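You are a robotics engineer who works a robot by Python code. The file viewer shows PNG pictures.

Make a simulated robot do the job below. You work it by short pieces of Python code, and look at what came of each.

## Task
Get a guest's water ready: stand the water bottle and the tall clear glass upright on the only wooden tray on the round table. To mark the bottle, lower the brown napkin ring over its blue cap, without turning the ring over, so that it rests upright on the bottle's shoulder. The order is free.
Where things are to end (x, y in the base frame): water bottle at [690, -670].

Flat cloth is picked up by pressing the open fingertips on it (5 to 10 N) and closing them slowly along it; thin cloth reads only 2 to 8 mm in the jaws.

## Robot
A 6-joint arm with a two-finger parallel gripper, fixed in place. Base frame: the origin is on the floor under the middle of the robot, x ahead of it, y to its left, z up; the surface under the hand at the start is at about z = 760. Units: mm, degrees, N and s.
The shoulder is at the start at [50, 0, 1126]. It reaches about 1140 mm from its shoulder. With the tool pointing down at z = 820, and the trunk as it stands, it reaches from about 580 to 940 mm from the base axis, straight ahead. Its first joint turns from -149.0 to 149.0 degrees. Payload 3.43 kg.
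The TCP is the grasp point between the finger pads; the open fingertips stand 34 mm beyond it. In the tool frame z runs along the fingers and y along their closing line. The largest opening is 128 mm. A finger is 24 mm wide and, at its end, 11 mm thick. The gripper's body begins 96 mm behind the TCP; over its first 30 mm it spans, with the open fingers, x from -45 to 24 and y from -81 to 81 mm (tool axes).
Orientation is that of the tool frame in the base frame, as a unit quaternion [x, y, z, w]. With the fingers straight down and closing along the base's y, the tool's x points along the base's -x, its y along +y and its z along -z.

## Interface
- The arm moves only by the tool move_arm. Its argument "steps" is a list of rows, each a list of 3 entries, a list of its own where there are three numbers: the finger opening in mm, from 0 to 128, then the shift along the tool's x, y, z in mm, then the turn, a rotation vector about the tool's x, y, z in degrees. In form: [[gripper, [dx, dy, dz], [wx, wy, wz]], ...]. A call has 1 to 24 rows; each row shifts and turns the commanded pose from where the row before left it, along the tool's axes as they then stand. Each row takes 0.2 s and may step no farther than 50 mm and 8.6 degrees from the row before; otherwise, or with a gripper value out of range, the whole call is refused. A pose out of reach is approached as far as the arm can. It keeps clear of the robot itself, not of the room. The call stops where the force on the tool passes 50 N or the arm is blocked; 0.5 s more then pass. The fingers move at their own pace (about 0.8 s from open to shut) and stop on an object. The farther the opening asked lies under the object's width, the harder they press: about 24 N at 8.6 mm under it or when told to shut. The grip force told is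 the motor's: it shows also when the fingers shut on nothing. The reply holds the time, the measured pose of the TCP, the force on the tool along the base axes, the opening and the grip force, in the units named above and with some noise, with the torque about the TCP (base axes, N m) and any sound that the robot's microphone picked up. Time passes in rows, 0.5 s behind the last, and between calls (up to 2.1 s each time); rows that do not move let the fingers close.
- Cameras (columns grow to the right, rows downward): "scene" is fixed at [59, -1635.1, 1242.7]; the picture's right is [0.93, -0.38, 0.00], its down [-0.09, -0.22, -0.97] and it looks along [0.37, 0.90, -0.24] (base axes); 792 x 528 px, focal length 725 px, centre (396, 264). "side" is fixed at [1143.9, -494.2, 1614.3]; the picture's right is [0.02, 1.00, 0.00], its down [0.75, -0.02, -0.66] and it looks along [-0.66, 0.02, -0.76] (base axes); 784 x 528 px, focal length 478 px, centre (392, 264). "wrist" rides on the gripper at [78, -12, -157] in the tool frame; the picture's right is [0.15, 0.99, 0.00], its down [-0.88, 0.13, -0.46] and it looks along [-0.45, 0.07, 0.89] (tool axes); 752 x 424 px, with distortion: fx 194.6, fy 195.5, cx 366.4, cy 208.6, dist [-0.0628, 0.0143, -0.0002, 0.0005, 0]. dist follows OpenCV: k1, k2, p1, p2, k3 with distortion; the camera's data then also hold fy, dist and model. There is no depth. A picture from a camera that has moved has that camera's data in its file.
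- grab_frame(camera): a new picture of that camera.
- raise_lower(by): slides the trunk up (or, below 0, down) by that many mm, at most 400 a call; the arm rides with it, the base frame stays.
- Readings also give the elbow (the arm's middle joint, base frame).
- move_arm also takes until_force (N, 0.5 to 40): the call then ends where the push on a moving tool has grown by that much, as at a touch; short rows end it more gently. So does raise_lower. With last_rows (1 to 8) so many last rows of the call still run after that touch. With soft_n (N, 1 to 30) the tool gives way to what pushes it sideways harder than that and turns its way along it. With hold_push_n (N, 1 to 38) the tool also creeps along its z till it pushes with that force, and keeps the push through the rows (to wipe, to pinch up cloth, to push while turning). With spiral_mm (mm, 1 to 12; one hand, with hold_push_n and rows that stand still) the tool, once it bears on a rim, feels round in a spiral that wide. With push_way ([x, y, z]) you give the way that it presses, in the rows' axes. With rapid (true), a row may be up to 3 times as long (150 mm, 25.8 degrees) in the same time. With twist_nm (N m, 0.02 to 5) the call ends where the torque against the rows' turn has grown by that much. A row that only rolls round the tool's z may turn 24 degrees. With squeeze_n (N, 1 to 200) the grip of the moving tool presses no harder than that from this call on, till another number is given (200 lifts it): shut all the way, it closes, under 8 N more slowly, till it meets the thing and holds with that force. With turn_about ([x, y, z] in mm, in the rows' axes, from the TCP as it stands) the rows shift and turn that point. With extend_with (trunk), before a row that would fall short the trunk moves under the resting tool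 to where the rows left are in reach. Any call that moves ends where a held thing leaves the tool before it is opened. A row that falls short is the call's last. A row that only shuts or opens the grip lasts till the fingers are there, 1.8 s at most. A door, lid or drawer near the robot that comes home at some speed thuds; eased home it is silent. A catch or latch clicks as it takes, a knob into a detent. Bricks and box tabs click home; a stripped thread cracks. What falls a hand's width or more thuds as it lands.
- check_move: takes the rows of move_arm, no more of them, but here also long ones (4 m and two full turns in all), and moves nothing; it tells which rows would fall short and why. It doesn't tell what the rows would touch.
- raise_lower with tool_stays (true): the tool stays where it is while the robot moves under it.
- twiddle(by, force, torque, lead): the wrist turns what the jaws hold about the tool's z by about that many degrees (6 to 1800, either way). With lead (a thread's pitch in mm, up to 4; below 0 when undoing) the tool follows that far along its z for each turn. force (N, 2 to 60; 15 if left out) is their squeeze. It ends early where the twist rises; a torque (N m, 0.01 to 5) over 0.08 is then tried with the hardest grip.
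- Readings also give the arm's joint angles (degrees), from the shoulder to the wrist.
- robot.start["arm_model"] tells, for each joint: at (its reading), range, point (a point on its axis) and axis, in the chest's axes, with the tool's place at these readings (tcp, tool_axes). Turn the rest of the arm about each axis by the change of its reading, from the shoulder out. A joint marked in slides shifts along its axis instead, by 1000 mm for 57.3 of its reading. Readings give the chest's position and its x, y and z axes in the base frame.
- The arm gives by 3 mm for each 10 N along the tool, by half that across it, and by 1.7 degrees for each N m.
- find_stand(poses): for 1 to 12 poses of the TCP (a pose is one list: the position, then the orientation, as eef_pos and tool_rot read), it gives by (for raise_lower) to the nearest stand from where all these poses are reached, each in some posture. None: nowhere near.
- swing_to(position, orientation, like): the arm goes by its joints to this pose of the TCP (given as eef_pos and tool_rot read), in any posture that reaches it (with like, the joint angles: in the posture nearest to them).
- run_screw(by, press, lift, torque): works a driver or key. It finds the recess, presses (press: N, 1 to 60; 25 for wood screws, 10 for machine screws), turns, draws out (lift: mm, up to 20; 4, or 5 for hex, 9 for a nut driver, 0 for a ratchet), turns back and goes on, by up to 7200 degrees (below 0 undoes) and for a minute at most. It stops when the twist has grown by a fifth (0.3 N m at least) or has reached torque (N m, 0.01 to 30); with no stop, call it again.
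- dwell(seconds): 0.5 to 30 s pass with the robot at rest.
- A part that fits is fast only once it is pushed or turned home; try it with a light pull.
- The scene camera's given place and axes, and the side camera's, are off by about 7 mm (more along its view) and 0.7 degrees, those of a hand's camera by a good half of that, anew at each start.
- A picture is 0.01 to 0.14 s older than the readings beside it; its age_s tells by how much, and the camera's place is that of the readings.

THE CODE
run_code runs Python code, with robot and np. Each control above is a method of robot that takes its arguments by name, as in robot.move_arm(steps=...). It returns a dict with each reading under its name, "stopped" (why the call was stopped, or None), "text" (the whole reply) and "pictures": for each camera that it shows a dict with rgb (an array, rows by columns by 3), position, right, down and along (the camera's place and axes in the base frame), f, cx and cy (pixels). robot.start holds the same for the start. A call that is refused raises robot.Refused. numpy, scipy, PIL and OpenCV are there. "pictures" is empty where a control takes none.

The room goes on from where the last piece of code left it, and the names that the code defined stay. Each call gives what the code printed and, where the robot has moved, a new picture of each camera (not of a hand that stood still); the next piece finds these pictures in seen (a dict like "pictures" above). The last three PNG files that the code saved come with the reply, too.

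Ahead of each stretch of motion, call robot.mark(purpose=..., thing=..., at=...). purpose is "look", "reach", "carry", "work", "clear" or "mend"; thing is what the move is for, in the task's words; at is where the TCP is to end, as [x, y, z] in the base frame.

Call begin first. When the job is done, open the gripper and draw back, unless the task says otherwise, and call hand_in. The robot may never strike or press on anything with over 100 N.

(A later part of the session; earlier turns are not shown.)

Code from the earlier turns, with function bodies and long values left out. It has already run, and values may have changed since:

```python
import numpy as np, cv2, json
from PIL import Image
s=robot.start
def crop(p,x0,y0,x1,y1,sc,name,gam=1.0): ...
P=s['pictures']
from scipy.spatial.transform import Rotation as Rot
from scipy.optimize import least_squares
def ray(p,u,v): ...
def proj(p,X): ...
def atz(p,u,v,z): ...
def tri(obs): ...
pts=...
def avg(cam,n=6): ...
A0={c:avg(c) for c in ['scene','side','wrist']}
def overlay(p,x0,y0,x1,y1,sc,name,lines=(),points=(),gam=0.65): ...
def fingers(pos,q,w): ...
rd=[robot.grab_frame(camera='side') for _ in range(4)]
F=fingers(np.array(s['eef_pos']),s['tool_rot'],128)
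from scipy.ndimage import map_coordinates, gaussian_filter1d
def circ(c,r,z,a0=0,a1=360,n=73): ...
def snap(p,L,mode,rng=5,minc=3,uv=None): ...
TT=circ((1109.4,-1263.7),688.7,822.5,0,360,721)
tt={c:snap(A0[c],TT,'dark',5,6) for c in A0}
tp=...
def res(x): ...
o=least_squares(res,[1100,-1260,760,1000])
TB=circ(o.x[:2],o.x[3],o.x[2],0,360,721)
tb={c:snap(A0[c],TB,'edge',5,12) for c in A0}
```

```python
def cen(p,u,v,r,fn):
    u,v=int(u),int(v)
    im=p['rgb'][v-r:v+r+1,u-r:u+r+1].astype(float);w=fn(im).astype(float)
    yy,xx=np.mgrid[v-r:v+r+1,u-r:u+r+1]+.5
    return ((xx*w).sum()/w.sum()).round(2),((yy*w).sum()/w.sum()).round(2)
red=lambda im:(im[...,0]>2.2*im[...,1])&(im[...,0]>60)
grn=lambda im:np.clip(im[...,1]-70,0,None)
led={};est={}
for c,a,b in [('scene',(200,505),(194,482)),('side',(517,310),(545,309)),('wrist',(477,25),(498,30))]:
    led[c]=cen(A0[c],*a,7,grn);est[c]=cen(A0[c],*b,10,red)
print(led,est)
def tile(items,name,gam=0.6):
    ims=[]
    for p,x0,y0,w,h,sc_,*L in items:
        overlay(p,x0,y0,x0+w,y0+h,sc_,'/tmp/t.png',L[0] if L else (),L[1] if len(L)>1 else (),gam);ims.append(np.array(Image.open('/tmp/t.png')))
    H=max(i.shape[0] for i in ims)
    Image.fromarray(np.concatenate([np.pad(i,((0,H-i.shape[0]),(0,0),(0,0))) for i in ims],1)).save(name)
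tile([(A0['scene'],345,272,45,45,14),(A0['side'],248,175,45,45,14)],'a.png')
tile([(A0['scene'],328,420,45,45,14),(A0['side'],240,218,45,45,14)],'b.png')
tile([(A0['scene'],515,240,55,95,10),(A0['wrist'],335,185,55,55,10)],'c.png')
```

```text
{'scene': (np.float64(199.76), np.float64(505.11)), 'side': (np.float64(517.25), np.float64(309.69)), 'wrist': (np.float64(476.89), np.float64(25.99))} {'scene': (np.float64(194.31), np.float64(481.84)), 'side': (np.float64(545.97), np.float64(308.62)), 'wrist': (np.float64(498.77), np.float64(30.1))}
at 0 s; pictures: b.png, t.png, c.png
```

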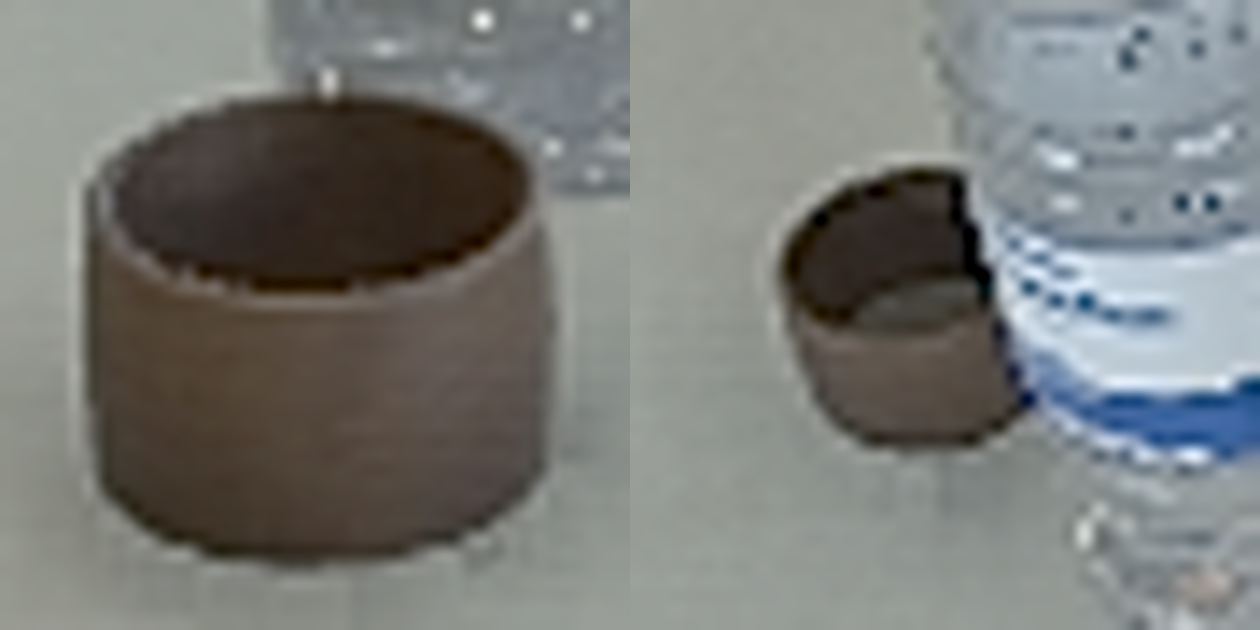

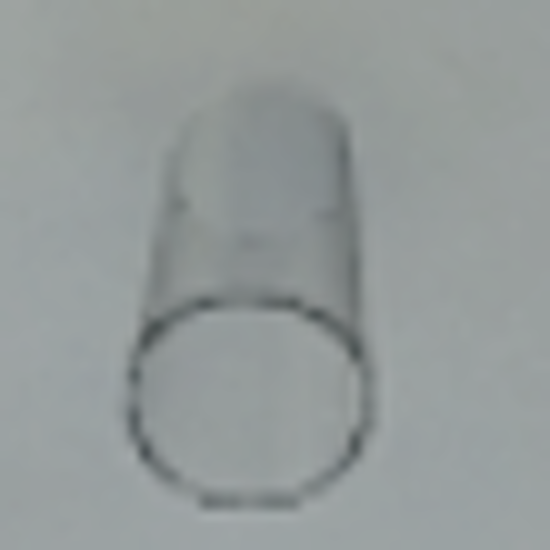

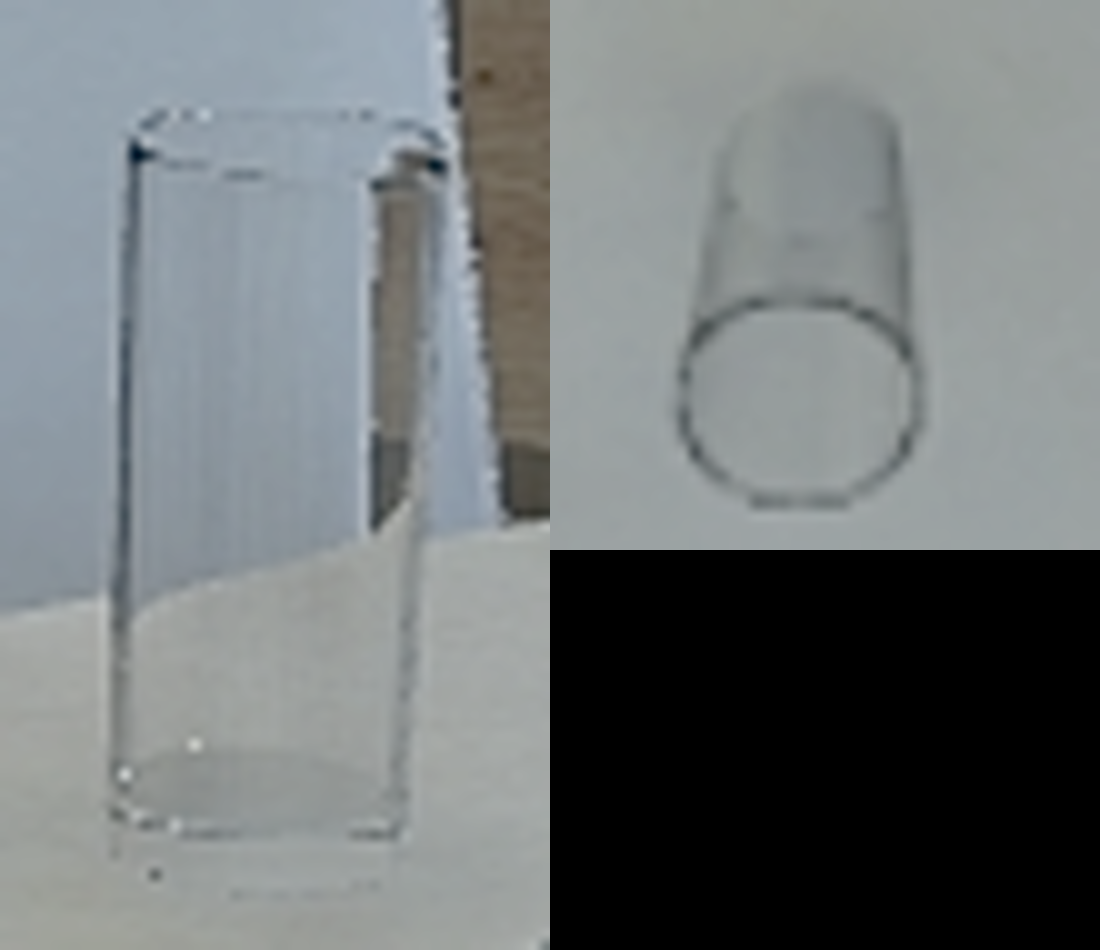

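View /workdir/runs/start0/a.png

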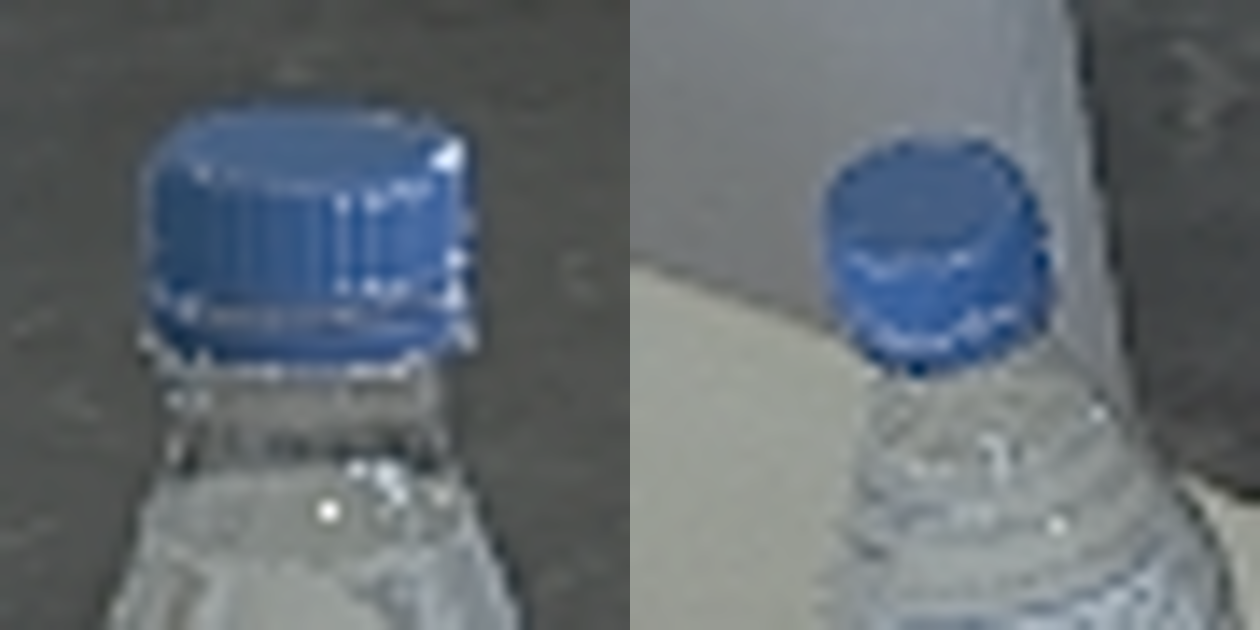

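```python
def corr(p,d):
    # d: rotvec(deg) and shift in the camera's own axes
    M=np.stack([p['right'],p['down'],p['along']],1);U,_,Vt=np.linalg.svd(M);M=U@Vt
    M2=M@Rot.from_rotvec(np.radians(d[:3])).as_matrix();q=dict(p)
    q['position']=p['position']+M@d[3:6];q['right'],q['down'],q['along']=M2.T
    return q
def nrm(p,uv):
    uv=np.atleast_2d(uv).astype(float)
    if 'dist' in p:
        K=np.array([[p['f'],0,p['cx']],[0,p['fy'],p['cy']],[0,0,1.]])
        return cv2.undistortPointsIter(uv[:,None,:].copy(),K,np.array(p['dist']),None,None,(3,100,1e-9))[:,0]
    return (uv-[p['cx'],p['cy']])/p['f']
def atzs(p,uv,z):
    xy=nrm(p,uv);d=p['along']+xy[:,:1]*p['right']+xy[:,1:]*p['down']
    return p['position']+d*((z-p['position'][2])/d[:,2])[:,None]
def circres(p,uv,c,r,z):
    X=atzs(p,uv,z);v=X[:,:2]-c;a=np.arctan2(v[:,1],v[:,0])
    f=lambda a:proj(p,np.stack([c[0]+r*np.cos(a),c[1]+r*np.sin(a),np.full(len(a),z)],1))
    q=f(a);t=f(a+1e-4)-q;t/=np.linalg.norm(t,axis=1)[:,None]
    e=uv-q;return e[:,0]*t[:,1]-e[:,1]*t[:,0]
tb['scene']=tb['scene'][(tb['scene'][:,0]<342)|(tb['scene'][:,0]>395)]
tb['side']=tb['side'][(tb['side'][:,0]<258)|(tb['side'][:,0]>294)]
tb['wrist']=tb['wrist'][(tb['wrist'][:,1]<172)|((tb['wrist'][:,1]>205)&(tb['wrist'][:,1]<263))|(tb['wrist'][:,0]<105)]
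tt['scene']=tt['scene'][(tt['scene'][:,1]<350)|(tt['scene'][:,1]>398)]
tt['side']=tt['side'][(tt['side'][:,1]<355)|(tt['side'][:,1]>415)]
e0=np.array([680.1,-461.1,1172.5])
known=[]  # (cam name, picture, 3D point, uv)
for c,X,d in [('scene',[0,69.5,-34],(-2.3,1.0)),('scene',[0,-69.5,-34],(-2.1,.4)),('side',[12,-69.5,-34],(2.8,-.6)),('side',[12,69.5,-34],(3.1,-.6)),('wrist',[0,-64,-34],(-3.1,0)),('wrist',[0,64,-34],(-1.9,.2))]:
    uv=proj(A0[c],np.array(s['eef_pos'])+X)[0]+d
    known.append((c,A0[c],(e0 if c!='wrist' else np.array(s['eef_pos']))+X,uv))
com={'led':[(c,A0[c],led[c]) for c in A0],'est':[(c,A0[c],est[c]) for c in A0],
'cap':[('scene',A0['scene'],(366.9,282.7)),('side',A0['side'],(269.1,189.1))],
'ring':[('scene',A0['scene'],(350.6,434.1)),('side',A0['side'],(260.0,236.2))],
'glass':[('scene',A0['scene'],(543.8,254.8)),('side',A0['side'],(421.4,431.5)),('wrist',A0['wrist'],(360.1,225.3))]}
ttobs=[(c,A0[c],tt[c]) for c in A0];tbobs=[(c,A0[c],tb[c]) for c in A0]
cams=['scene','side','wrist']
def BA(extra=None,x0e=()):
    names=list(com)
    def res(x):
        D={c:x[6*i:6*i+6] for i,c in enumerate(cams)};r=[]
        for c in cams:
            k=0.6 if c=='wrist' else 1
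            r+=list(D[c]/(np.array([.45,.45,.45,4,4,7])*k))
        g=x[18:24]
        for c,p,uv in ttobs: r+=list(circres(corr(p,D[c]),uv,g[:2],g[2],g[3])/0.7*np.sqrt(6/len(uv)))
        for c,p,uv in tbobs: r+=list(circres(corr(p,D[c]),uv,g[:2],g[4],g[5])/0.5*np.sqrt(6/len(uv)))
        r.append((g[5]-759)/4)
        for c,p,X,uv in known: r+=list((proj(corr(p,D[c]),X)[0]-uv)/0.6)
        for i,n in enumerate(names):
            for c,p,uv in com[n]: r+=list((proj(corr(p,D[c]),x[24+3*i:27+3*i])[0]-uv)/(0.8 if n=='est' else 0.4))
        if extra: r+=list(extra(D,x[24+3*len(names):],g))
        return np.array(r)
    x0=np.r_[np.zeros(18),1095,-1290,710,820,1030,760,np.concatenate([tri([(p,*uv) for c,p,uv in com[n]])[0] for n in names]),x0e]
    o=least_squares(res,x0);x=o.x;sd=np.sqrt(np.diag(np.linalg.inv(o.jac.T@o.jac)))
    print('cost',o.cost,len(o.fun))
    D={c:x[6*i:6*i+6] for i,c in enumerate(cams)}
    for i,c in enumerate(cams):print(c,D[c].round(2),sd[6*i:6*i+6].round(2))
    print('table',x[18:24].round(1),sd[18:24].round(1))
    for i,n in enumerate(names):print(n,x[24+3*i:27+3*i].round(1),sd[24+3*i:27+3*i].round(1),[(proj(corr(p,D[c]),x[24+3*i:27+3*i])[0]-uv).round(1).tolist() for c,p,uv in com[n]])
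    print('known',[(c,(proj(corr(p,D[c]),X)[0]-uv).round(1).tolist()) for c,p,X,uv in known])
    if extra: print('extra',x[24+3*len(names):].round(1),sd[24+3*len(names):].round(1))
    g=x[18:24];print('goal to turntable rim',np.hypot(690-g[0],-670-g[1])-g[2])
    return D,g,{n:x[24+3*i:27+3*i] for i,n in enumerate(names)},x[24+3*len(names):]
D,G,PT,_=BA()
C0={c:corr(A0[c],D[c]) for c in cams}
for n,a,b,c in [('tr1',(407,363),(352,297),(329,62)),('tr2',(421,393),(298,289),(277,41)),('tr3',(583,380),(252,397),(261,150)),('tr4',(555,353),(317,411),(304,165))]:
    print(n,tri([(C0['scene'],*a),(C0['side'],*b),(C0['wrist'],*c)]))
```

```text
cost 267.7794711308601 825
scene [1.070e+00 1.000e-02 2.400e-01 4.860e+00 2.231e+01 1.608e+01] [0.08 0.13 0.1  2.93 2.01 4.89]
side [ -0.93   0.85  -0.66 -12.88 -10.05   1.44] [0.11 0.14 0.12 1.78 1.43 2.74]
wrist [-1.11  1.02  0.5  -1.27 -3.58 -0.94] [0.12 0.12 0.13 0.63 0.64 1.12]
table [ 1093.  -1247.7   665.5   818.2   999.1   765.2] [3.9 4.8 4.7 1.6 5.3 1.7]
led [219.  -33.8 284.4] [2.4 3.3 4.3] [[0.1, 0.1], [-0.2, -0.2], [0.4, 0.3]]
est [219.5  62.6 293.1] [2.8 4.3 4.9] [[0.2, 0.3], [-0.2, -0.8], [0.4, 0.7]]
cap [ 392.2 -726.3  971. ] [1.4 1.7 1.1] [[-0.5, -0.4], [-0.4, 0.9]]
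ring [ 344.8 -787.5  783.6] [1.6 2.  1.7] [[-0.2, -0.2], [-0.3, 0.5]]
glass [ 868.  -442.8  911.7] [1.  0.8 1.2] [[0.3, 0.0], [0.1, -0.1], [0.1, -0.1]]
known [('scene', [-0.5, -0.6]), ('scene', [-0.5, -1.4]), ('side', [-0.1, 0.1]), ('side', [-0.3, 1.3]), ('wrist', [0.5, 0.2]), ('wrist', [-1.0, -1.1])]
goal to turntable rim 38.82212316559662
tr1 (array([ 520.4, -563.8,  778.7]), [np.float64(1.3), np.float64(1.2), np.float64(1.8)])
tr2 (array([ 494.3, -683.5,  775.5]), [np.float64(0.6), np.float64(1.6), np.float64(1.5)])
tr3 (array([ 748. , -740.9,  778. ]), [np.float64(1.3), np.float64(0.5), np.float64(1.6)])
tr4 (array([ 776.6, -619.9,  778.1]), [np.float64(2.7), np.float64(0.8), np.float64(2.6)])
at 0 s; pictures: none, as the robot has not moved
```

```python
def ellres(p,uv,c,r,z,e):
    S=np.array([[1+e[0],e[1]],[e[1],1-e[0]]])
    X=atzs(p,uv,z);v=(X[:,:2]-c)@np.linalg.inv(S);a=np.arctan2(v[:,1],v[:,0])
    f=lambda a:proj(p,np.c_[c+r*np.stack([np.cos(a),np.sin(a)],1)@S,np.full(len(a),z)])
    q=f(a);t=f(a+1e-4)-q;t/=np.linalg.norm(t,axis=1)[:,None]
    e=uv-q;return e[:,0]*t[:,1]-e[:,1]*t[:,0]
def rimdist(g,xy):
    e=g[8:10]/100;S=np.array([[1+e[0],e[1]],[e[1],1-e[0]]]);a=np.linspace(0,2*np.pi,20000)
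    Q=g[:2]+g[2]*np.stack([np.cos(a),np.sin(a)],1)@S;d=np.linalg.norm(Q-xy,axis=1);i=d.argmin();return d[i].round(1),((np.array(xy)-Q[i])/d[i]).round(2)
def BA(extra=None,x0e=(),sc_c=0.1,sc_e=5,verbose=True):
    names=list(com);N=28
    def res(x,show=False):
        D={c:x[6*i:6*i+6] for i,c in enumerate(cams)};r=[]
        for c in cams:
            k=0.6 if c=='wrist' else 1
            r+=list(D[c]/(np.array([.45,.45,.45,4,4,7])*k))
        g=x[18:N]
        for c,p,uv in ttobs:
            e=ellres(corr(p,D[c]),uv,g[:2],g[2],g[3],g[8:10]/100);r+=list(e/0.7*np.sqrt(4/len(uv)))
            if show:print('tt',c,e.mean().round(2),e.std().round(2))
        for c,p,uv in tbobs:
            e=ellres(corr(p,D[c]),uv,g[:2]+g[6:8],g[4],g[5],g[8:10]/100);r+=list(e/0.5*np.sqrt(4/len(uv)))
            if show:print('tb',c,e.mean().round(2),e.std().round(2))
        r+=[(g[5]-759)/4,*(g[6:8]/sc_c),*(g[8:10]/sc_e)]
        for c,p,X,uv in known: r+=list((proj(corr(p,D[c]),X)[0]-uv)/0.6)
        for i,n in enumerate(names):
            for c,p,uv in com[n]: r+=list((proj(corr(p,D[c]),x[N+3*i:N+3+3*i])[0]-uv)/(0.8 if n=='est' else 0.4))
        if extra: r+=list(extra(D,x[N+3*len(names):],g))
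        return np.array(r)
    x0=np.r_[np.zeros(18),1095,-1290,710,820,1030,760,0,0,0,0,np.concatenate([tri([(p,*uv) for c,p,uv in com[n]])[0] for n in names]),x0e]
    o=least_squares(res,x0);x=o.x;sd=np.sqrt(np.diag(np.linalg.inv(o.jac.T@o.jac)))
    print('cost',o.cost,len(o.fun));res(x,verbose)
    D={c:x[6*i:6*i+6] for i,c in enumerate(cams)}
    for i,c in enumerate(cams):print(c,D[c].round(2),sd[6*i:6*i+6].round(2))
    print('table',x[18:N].round(1),sd[18:N].round(1))
    for i,n in enumerate(names):print(n,x[N+3*i:N+3+3*i].round(1),sd[N+3*i:N+3+3*i].round(1),[(proj(corr(p,D[c]),x[N+3*i:N+3+3*i])[0]-uv).round(1).tolist() for c,p,uv in com[n]])
    print('known',[(c,(proj(corr(p,D[c]),X)[0]-uv).round(1).tolist()) for c,p,X,uv in known])
    if extra: print('extra',x[N+3*len(names):].round(1),sd[N+3*len(names):].round(1))
    g=x[18:N];print('goal to turntable rim',rimdist(g,(690,-670)))
    return D,g,{n:x[N+3*i:N+3+3*i] for i,n in enumerate(names)},x[N+3*len(names):]
np.set_printoptions(suppress=True,linewidth=150)
BA(sc_c=50,sc_e=0.01);print()
BA(sc_c=50,sc_e=5);print()
D,G,PT,_=BA()
```

```text
cost 6.446464628522444 829
tt scene -0.03 0.2
tt side -0.0 0.26
tt wrist 0.09 0.15
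tb scene -0.04 0.35
tb side 0.03 0.3
tb wrist 0.05 0.24
scene [-0.04  0.11  0.29  0.14 -2.15 -1.03] [0.11 0.13 0.12 2.99 2.55 5.09]
side [-0.2  -0.17 -0.07 -1.68 -1.14  3.41] [0.12 0.16 0.13 1.94 1.59 2.84]
wrist [-0.22  0.14  0.    2.1  -0.82  0.95] [0.14 0.14 0.14 0.69 0.69 1.16]
table [ 1112.5 -1261.8   687.5   821.6  1035.8   759.1   -25.6   -37.4    -0.      0. ] [5.6 6.1 7.1 1.7 7.4 1.8 6.3 6.4 0.  0. ]
led [206.6 -52.4 279.3] [2.7 3.6 4.5] [[0.0, -0.0], [-0.0, 0.1], [0.1, -0.1]]
est [207.3  43.9 286.9] [3.  4.5 5.1] [[0.1, 0.2], [0.0, -0.4], [0.1, 0.2]]
cap [ 387.2 -730.9  977.3] [1.5 1.8 1.2] [[-0.1, -0.1], [-0.1, 0.1]]
ring [ 337.2 -796.5  790.3] [1.7 2.2 1.8] [[-0.0, -0.0], [-0.0, 0.1]]
glass [ 865.4 -447.3  909.3] [1.1 0.9 1.3] [[-0.1, 0.1], [-0.0, -0.0], [-0.0, 0.3]]
known [('scene', [0.2, -0.4]), ('scene', [0.0, 0.1]), ('side', [-0.0, -0.1]), ('side', [0.2, -0.0]), ('wrist', [0.3, -0.1]), ('wrist', [-0.3, -0.2])]
goal to turntable rim (np.float64(39.6), array([-0.58,  0.81]))

cost 5.8887950457421265 829
tt scene -0.03 0.21
tt side 0.02 0.24
tt wrist 0.05 0.16
tb scene -0.04 0.34
tb side 0.07 0.25
tb wrist 0.01 0.22
scene [-0.01  0.1   0.36  0.01 -1.52 -1.44] [0.12 0.13 0.14 3.   2.68 5.13]
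side [-0.12 -0.17 -0.08 -1.61 -0.15  3.06] [0.15 0.17 0.13 2.   1.86 2.86]
wrist [-0.13  0.2   0.03  1.81 -0.55  1.3 ] [0.16 0.17 0.14 0.81 0.74 1.23]
table [ 1105.7 -1259.7   683.4   821.3  1032.1   759.1   -27.4   -38.4    -0.2     0.3] [8.8 8.3 8.1 1.8 8.5 1.8 6.4 7.1 0.5 0.3]
led [205.4 -52.1 280.5] [2.9 3.8 4.6] [[-0.0, -0.0], [0.0, 0.1], [-0.0, -0.1]]
est [206.1  44.1 288.1] [3.2 4.7 5.2] [[0.1, 0.2], [0.0, -0.4], [0.1, 0.2]]
cap [ 386.7 -731.1  977.4] [1.6 1.8 1.2] [[-0.1, -0.1], [-0.1, 0.2]]
ring [ 336.5 -796.7  790.5] [1.9 2.2 1.9] [[-0.0, -0.0], [-0.0, 0.1]]
glass [ 865.1 -447.2  909. ] [1.1 0.9 1.3] [[-0.1, 0.2], [-0.0, -0.1], [-0.0, 0.3]]
known [('scene', [0.3, -0.4]), ('scene', [0.1, 0.1]), ('side', [-0.0, -0.1]), ('side', [0.2, 0.0]), ('wrist', [0.2, -0.1]), ('wrist', [-0.1, -0.2])]
goal to turntable rim (np.float64(39.2), array([-0.58,  0.81]))

cost 82.63424859533559 829
tt scene -0.21 1.27
tt side 0.22 1.54
tt wrist -0.2 0.54
tb scene 0.17 0.93
tb side -0.24 1.39
tb wrist 0.26 1.17
scene [ 0.41  0.14 -0.16  1.04  8.69  2.08] [0.11 0.13 0.12 3.   2.44 5.07]
side [ -1.04   0.52  -0.41  -9.24 -10.5    4.61] [0.13 0.15 0.13 1.85 1.61 2.83]
wrist [-1.11  0.76  0.15 -0.36 -3.8   1.13] [0.14 0.15 0.14 0.75 0.67 1.21]
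table [ 1154.4 -1226.3   689.6   820.3  1027.1   758.7    -0.     -0.      4.4    -0.1] [8.4 7.  7.5 1.7 7.4 1.8 0.1 0.1 0.3 0.3]
led [215.9 -38.4 270.7] [2.6 3.6 4.6] [[-0.1, -0.1], [-0.3, 0.1], [0.3, 0.2]]
est [216.2  58.6 278.7] [3.  4.5 5.2] [[-0.1, 0.1], [-0.2, -0.4], [0.2, 0.6]]
cap [ 391.1 -726.2  972.1] [1.5 1.7 1.1] [[0.1, 0.1], [0.1, -0.2]]
ring [ 343.2 -789.6  782.9] [1.7 2.1 1.8] [[-0.0, -0.0], [-0.0, 0.0]]
glass [ 868.3 -444.7  911.6] [1.1 0.9 1.3] [[-0.1, -0.0], [0.1, 0.1], [-0.2, -0.0]]
known [('scene', [0.4, -0.2]), ('scene', [0.1, 0.0]), ('side', [-0.2, -0.4]), ('side', [0.2, 0.3]), ('wrist', [0.1, -0.1]), ('wrist', [-0.2, -0.6])]
goal to turntable rim (np.float64(41.6), array([-0.58,  0.82]))
at 0 s; pictures: none, as the robot has not moved
```

```python
import io,contextlib
with contextlib.redirect_stdout(io.StringIO()): D,G,PT,_=BA(sc_c=50,sc_e=0.01)
C0={c:corr(A0[c],D[c]) for c in cams}
def ov(p,x0,y0,w,h,sc,lines=(),points=(),gam=0.6):
    im=p['rgb'][y0:y0+h,x0:x0+w];im=(255*(im/255.)**gam).astype(np.uint8)
    im=cv2.resize(im,None,fx=sc,fy=sc,interpolation=cv2.INTER_CUBIC).copy()
    for L in lines:
        q=(proj(p,L)-[x0,y0])*sc-0.5
        cv2.polylines(im,[np.round(np.clip(q,-1e5,1e5)*16).astype(np.int32)],False,(255,40,40),1,cv2.LINE_AA,4)
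    for uv in points: cv2.circle(im,tuple(np.round((np.array(uv)-[x0,y0])*sc-.5).astype(int)),2,(0,255,0),-1)
    return im
def tile(items,name):
    ims=[ov(*i) for i in items];H=max(i.shape[0] for i in ims)
    Image.fromarray(np.concatenate([np.pad(i,((0,H-i.shape[0]),(0,0),(0,0))) for i in ims],1)).save(name)
b=PT['cap'];rg=PT['ring'];gl=PT['glass'];ZT=759
def bottle(c,z0): return [circ(c,r,z0+h) for r,h in [(15,218),(15.5,201),(13,191),(20,174),(32,135),(32,104),(32,62),(32,15),(25,0)]]
def ringm(c,z0): return [circ(c,22,z0),circ(c,22,z0+31),circ(c,20,z0+31)]
def glassm(c,z0): return [circ(c,32,z0+150),circ(c,29.5,z0)]
L=bottle(b,ZT)+ringm(rg,ZT)+glassm(gl,ZT)
tile([(C0['scene'],320,270,90,200,6,L),(C0['side'],240,175,75,105,10,L)],'a.png')
tile([(C0['scene'],515,240,55,95,9,L),(C0['side'],390,400,65,90,9,L),(C0['wrist'],335,185,55,55,9,L)],'b.png')
def rect(c,ang,l,w,z):
    a=np.radians(ang);u=np.array([np.cos(a),np.sin(a)]);v=np.array([-u[1],u[0]])
    K=[c+u*l/2*i+v*w/2*j for i,j in [(1,1),(1,-1),(-1,-1),(-1,1),(1,1)]]
    Q=np.concatenate([np.linspace(K[i],K[i+1],10) for i in range(4)]);return np.c_[Q,np.full(len(Q),z)]
T=[tri([(C0['scene'],*a),(C0['side'],*b_),(C0['wrist'],*c)])[0] for a,b_,c in [((407,363),(352,297),(329,62)),((421,393),(298,289),(277,41)),((583,380),(252,397),(261,150)),((555,353),(317,411),(304,165))]]
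print(T);tc=np.mean(T,0);print(tc)
L=[rect(tc[:2],-12.4,270,130,779),rect(tc[:2],-12.4,244,104,765),circ((690,-670),32,765),circ((562,-647),30,765)]
tile([(C0['scene'],395,335,200,80,4,L),(C0['side'],240,275,125,150,6,L)],'c.png')
```

```text
[array([ 515.1, -571.4,  780.1]), array([ 488.9, -691.5,  778.9]), array([ 744.1, -748.5,  780.2]), array([ 772.6, -627.1,  778.4])]
[ 630.175 -659.625  779.4  ]
at 0 s; pictures: a.png, b.png, c.png
```

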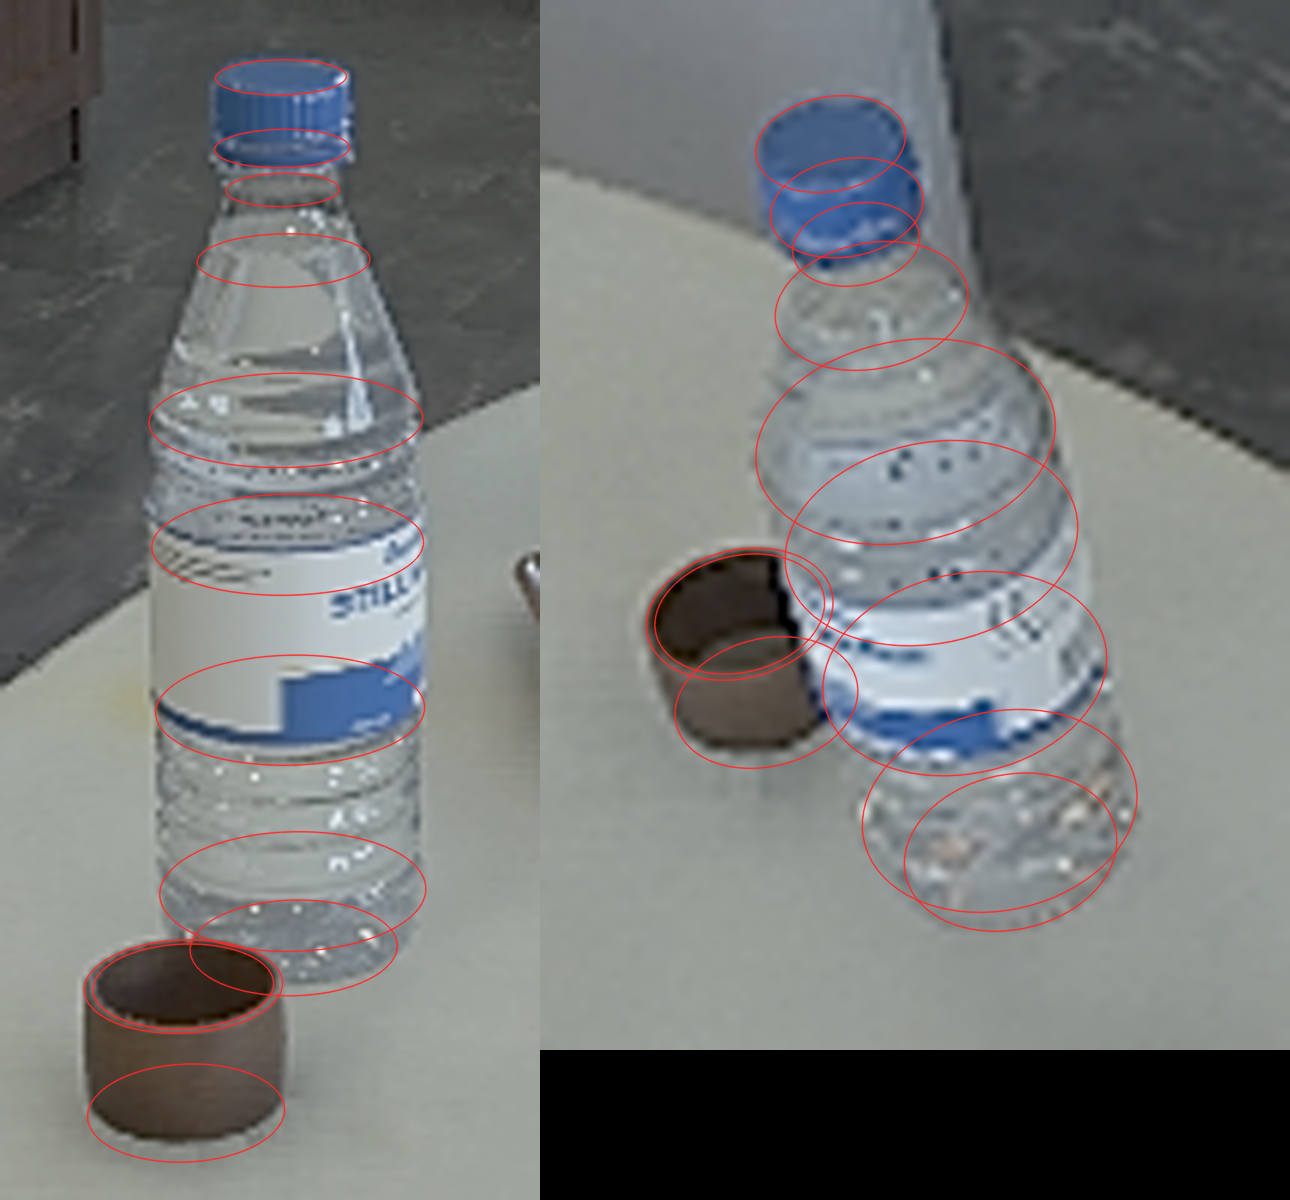

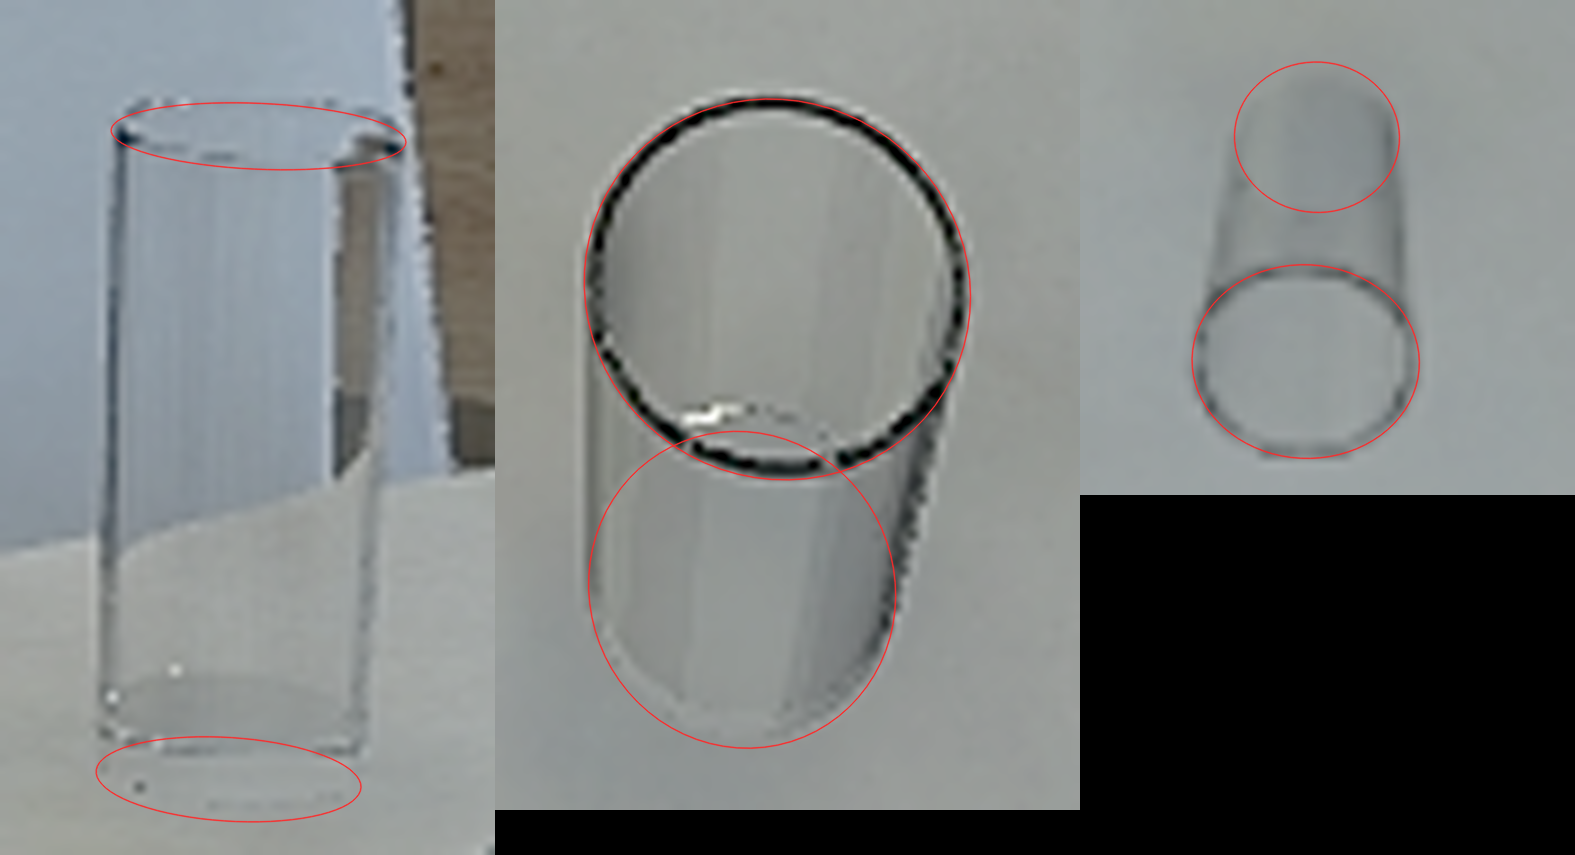

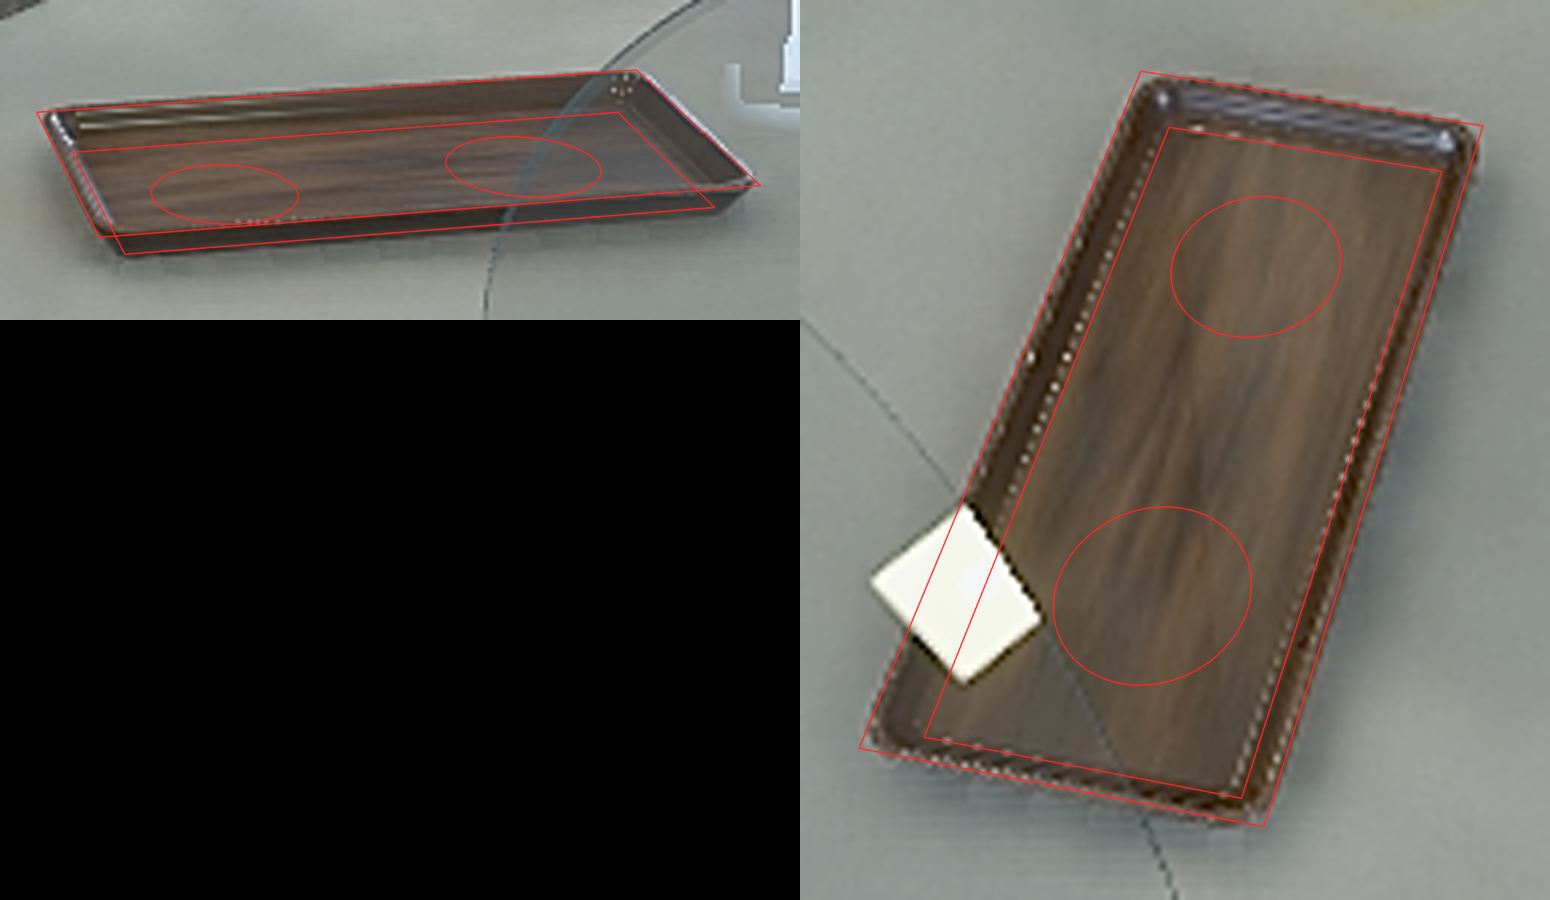

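```python
def Rhl(h,l):
    h,l=np.radians([h,l]);z=np.array([np.sin(l)*np.cos(h),np.sin(l)*np.sin(h),-np.cos(l)]);y=np.array([-np.sin(h),np.cos(h),0]);return np.stack([np.cross(y,z),y,z],1)
def head(xy): return np.degrees(np.arctan2(xy[1],xy[0]-50))
def pose7(w): return [*map(float,w[:3]),*map(float,Rot.from_matrix(Rhl(w[3],w[4])).as_quat())]
def back(w,d,g=None):
    w=np.array(w,float);w[:3]-=Rhl(w[3],w[4])[:,2]*d
    if g is not None:w[5]=g
    return w
def path(W,blend=50,vmax=42,amax=14,wmax=7,vend=0):
    # W: rows of x,y,z,heading,lean,grip ; corners rounded, speed ramped
    W=[np.array(w,float) for w in W];dist=lambda a,b:max(np.linalg.norm(a[:3]-b[:3]),np.linalg.norm(a[3:5]-b[3:5])*vmax/wmax,1e-9)
    Q=[W[0]];bl=np.broadcast_to(blend,(max(len(W)-2,1),))
    for i in range(1,len(W)-1):
        d0,d1=dist(W[i-1],W[i]),dist(W[i],W[i+1])
        a=W[i]+(W[i-1]-W[i])*min(bl[i-1]/d0,.5 if i>1 else .8);b=W[i]+(W[i+1]-W[i])*min(bl[i-1]/d1,.5 if i<len(W)-2 else .8)
        Q+=[(1-t)**2*a+2*t*(1-t)*W[i]+t*t*b for t in np.linspace(0,1,20)]
    Q=np.array(Q+[W[-1]]);S=np.r_[0,np.cumsum([dist(Q[i],Q[i+1]) for i in range(len(Q)-1)])]
    ss=np.linspace(0,S[-1],2001);sm=(ss[1:]+ss[:-1])/2
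    v=np.minimum(vmax,np.minimum(np.sqrt(2*amax*sm),np.sqrt(vend**2+2*amax*(S[-1]-sm))))
    T=np.r_[0,np.cumsum(np.diff(ss)/v)];n=int(np.ceil(T[-1]))
    sk=np.interp(np.linspace(0,T[-1],n+1)[1:],T,ss)
    return np.stack([np.interp(sk,S,Q[:,j]) for j in range(6)],1)
def rows(Q,p0,R0):
    out=[];p=np.array(p0,float);R=R0
    for q in Q:
        R2=Rhl(q[3],q[4])
        out.append([float(round(q[5],2)),(R.T@(q[:3]-p)).round(3).tolist(),np.degrees(Rot.from_matrix(R.T@R2).as_rotvec()).round(4).tolist()]);p=q[:3];R=R2
    return out
def meas(r):
    R=Rot.from_quat(r['tool_rot']).as_matrix();h=np.degrees(np.arctan2(-R[0,1],R[1,1]))
    l=np.degrees(np.arctan2(R[0,2]*np.cos(np.radians(h))+R[1,2]*np.sin(np.radians(h)),-R[2,2]))
    return np.r_[r['eef_pos'],h,l,r['width']],np.degrees(np.arcsin(R[2,1]))
cur=np.array([*e0,0,0,128.]);last=s
def run(Q,**kw):
    global cur,last
    r=robot.move_arm(steps=rows(Q,cur[:3],Rhl(cur[3],cur[4])),**kw);last=r
    m,roll=meas(r);cur=np.array(Q[-1],float)
    print(r['text']);print('aim',cur.round(1),'measured',m.round(1),'roll',round(roll,2),'stopped',r['stopped'])
    if r['stopped']: cur[:3]=m[:3]
    return r
gG=np.array([865.3,-447.3,875,head((865,-447)),30,100])
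gP=np.array([560,-645,880,head((560,-645)),30,0])
bG=np.array([387,-731,868,head((387,-731)),45,100])
bP=np.array([688,-667,873,head((688,-667)),45,0])
rG=np.array([337,-796,800,head((337,-796)),20,80])
rP=np.array([688,-667,980,head((688,-667)),20,0])
print(robot.find_stand(poses=[pose7(w) for w in (gG,gP,bG,bP,rG,rP,rP+[0,0,70,0,0,0])])['text'])
Q=path([cur,back(gG,120),gG],blend=70);print(len(Q));print(Q.round(0))
print(robot.check_move(steps=rows(Q,cur[:3],Rhl(0,0)))['text'])
up=lambda w,d:np.array(w,float)+[0,0,d,0,0,0]
print(robot.check_move(steps=rows([back(gG,120),gG,up(gG,100),up(gP,100),gP,back(gP,130),back(bG,130),bG,up(bG,190),up(bP,190),bP,back(bP,130),up(rG,100),rG,up(rP,70),rP],cur[:3],Rhl(0,0)))['text'])
```

```text
by: 100.0
12
[[ 684. -460. 1167.   -1.    1.  127.]
 [ 695. -456. 1151.   -3.    3.  125.]
 [ 712. -451. 1125.   -7.    7.  121.]
 [ 734. -444. 1094.  -12.   12.  117.]
 [ 755. -437. 1063.  -16.   17.  112.]
 [ 777. -430. 1031.  -21.   22.  108.]
 [ 799. -426.  997.  -25.   26.  104.]
 [ 820. -427.  963.  -28.   29.  101.]
 [ 839. -433.  927.  -29.   30.  100.]
 [ 853. -441.  899.  -29.   30.  100.]
 [ 862. -446.  881.  -29.   30.  100.]
 [ 865. -447.  875.  -29.   30.  100.]]
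every row is in reach
every row is in reach
at 0 s; pictures: scene, wrist, side
```

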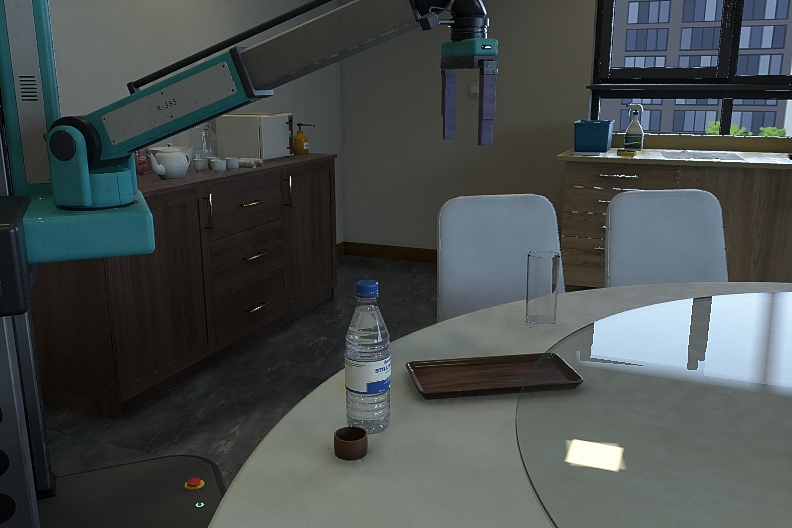

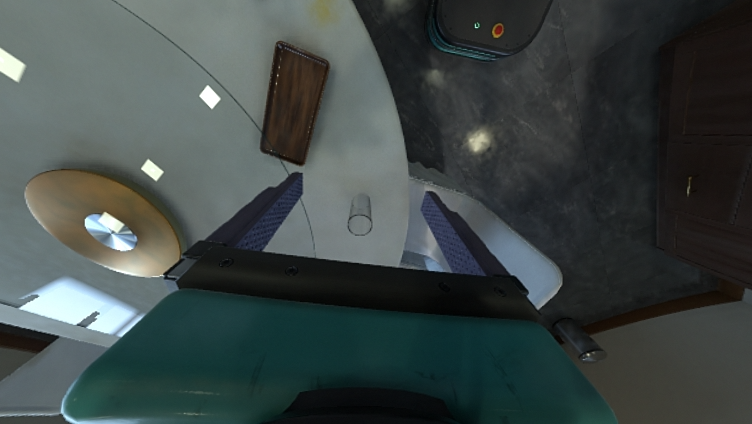

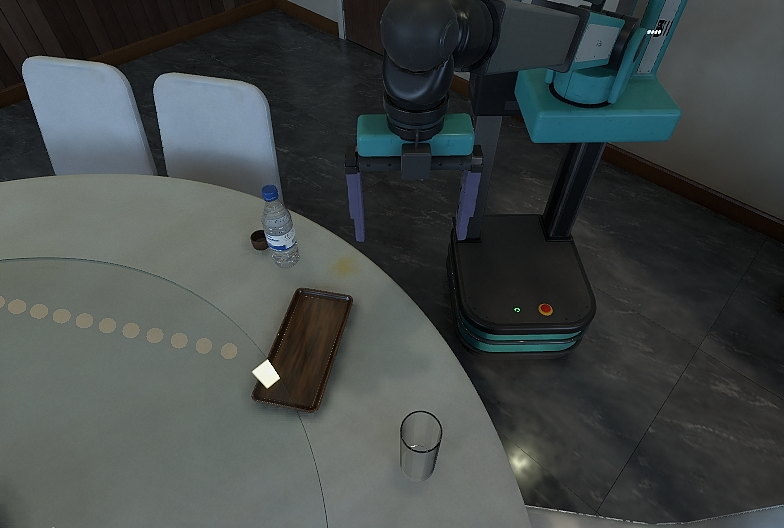

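```python
robot.mark(purpose='reach',thing='tall clear glass',at=gG[:3].tolist())
Q=path([cur,back(gG,120),gG],blend=70,amax=11)
r1=run(Q)
A1={c:avg(c,4) for c in cams};C1={c:corr(A1[c],D[c]) for c in cams}
L=fingers(np.array(r1['eef_pos']),r1['tool_rot'],r1['width'])+glassm(gl,760)
tile([(C1['scene'],480,200,110,140,6,L),(C1['side'],360,360,130,140,6,L)],'a.png')
tile([(C1['wrist'],200,80,330,260,4,L)],'b.png')
```

```text
t: 3.0
eef_pos: [864.0, -450.8, 874.2]
tool_rot: [0.24, 0.936, -0.062, 0.25]
force: [0.0, 0.6, 0.4]
ft_torque: [0.04, -0.04, 0.04]
width: 99.8
grip_force: 0.8
joint angles: [29.0, 87.3, 0.0, 16.6, 0.4, -57.4, -0.3]
elbow: [669.3, -344.2, 1092.3]
joints allow a turn about the tool's z of: [170.0, -170.0]
trunk travel left (down, up): [-601.0, 109.0]
chest position: [-0.5, 1.1, 1125.1]
chest axes: [[1.0, 0.0, 0.0], [0.0, 1.0, 0.0], [0.0, 0.0, 1.0]]
aim [ 865.3 -447.3  875.   -28.7   30.   100. ] measured [ 864.  -450.8  874.2  -28.7   29.9   99.8] roll 0.23 stopped None
at 3 s; pictures: scene, wrist, side, a.png, b.png
```

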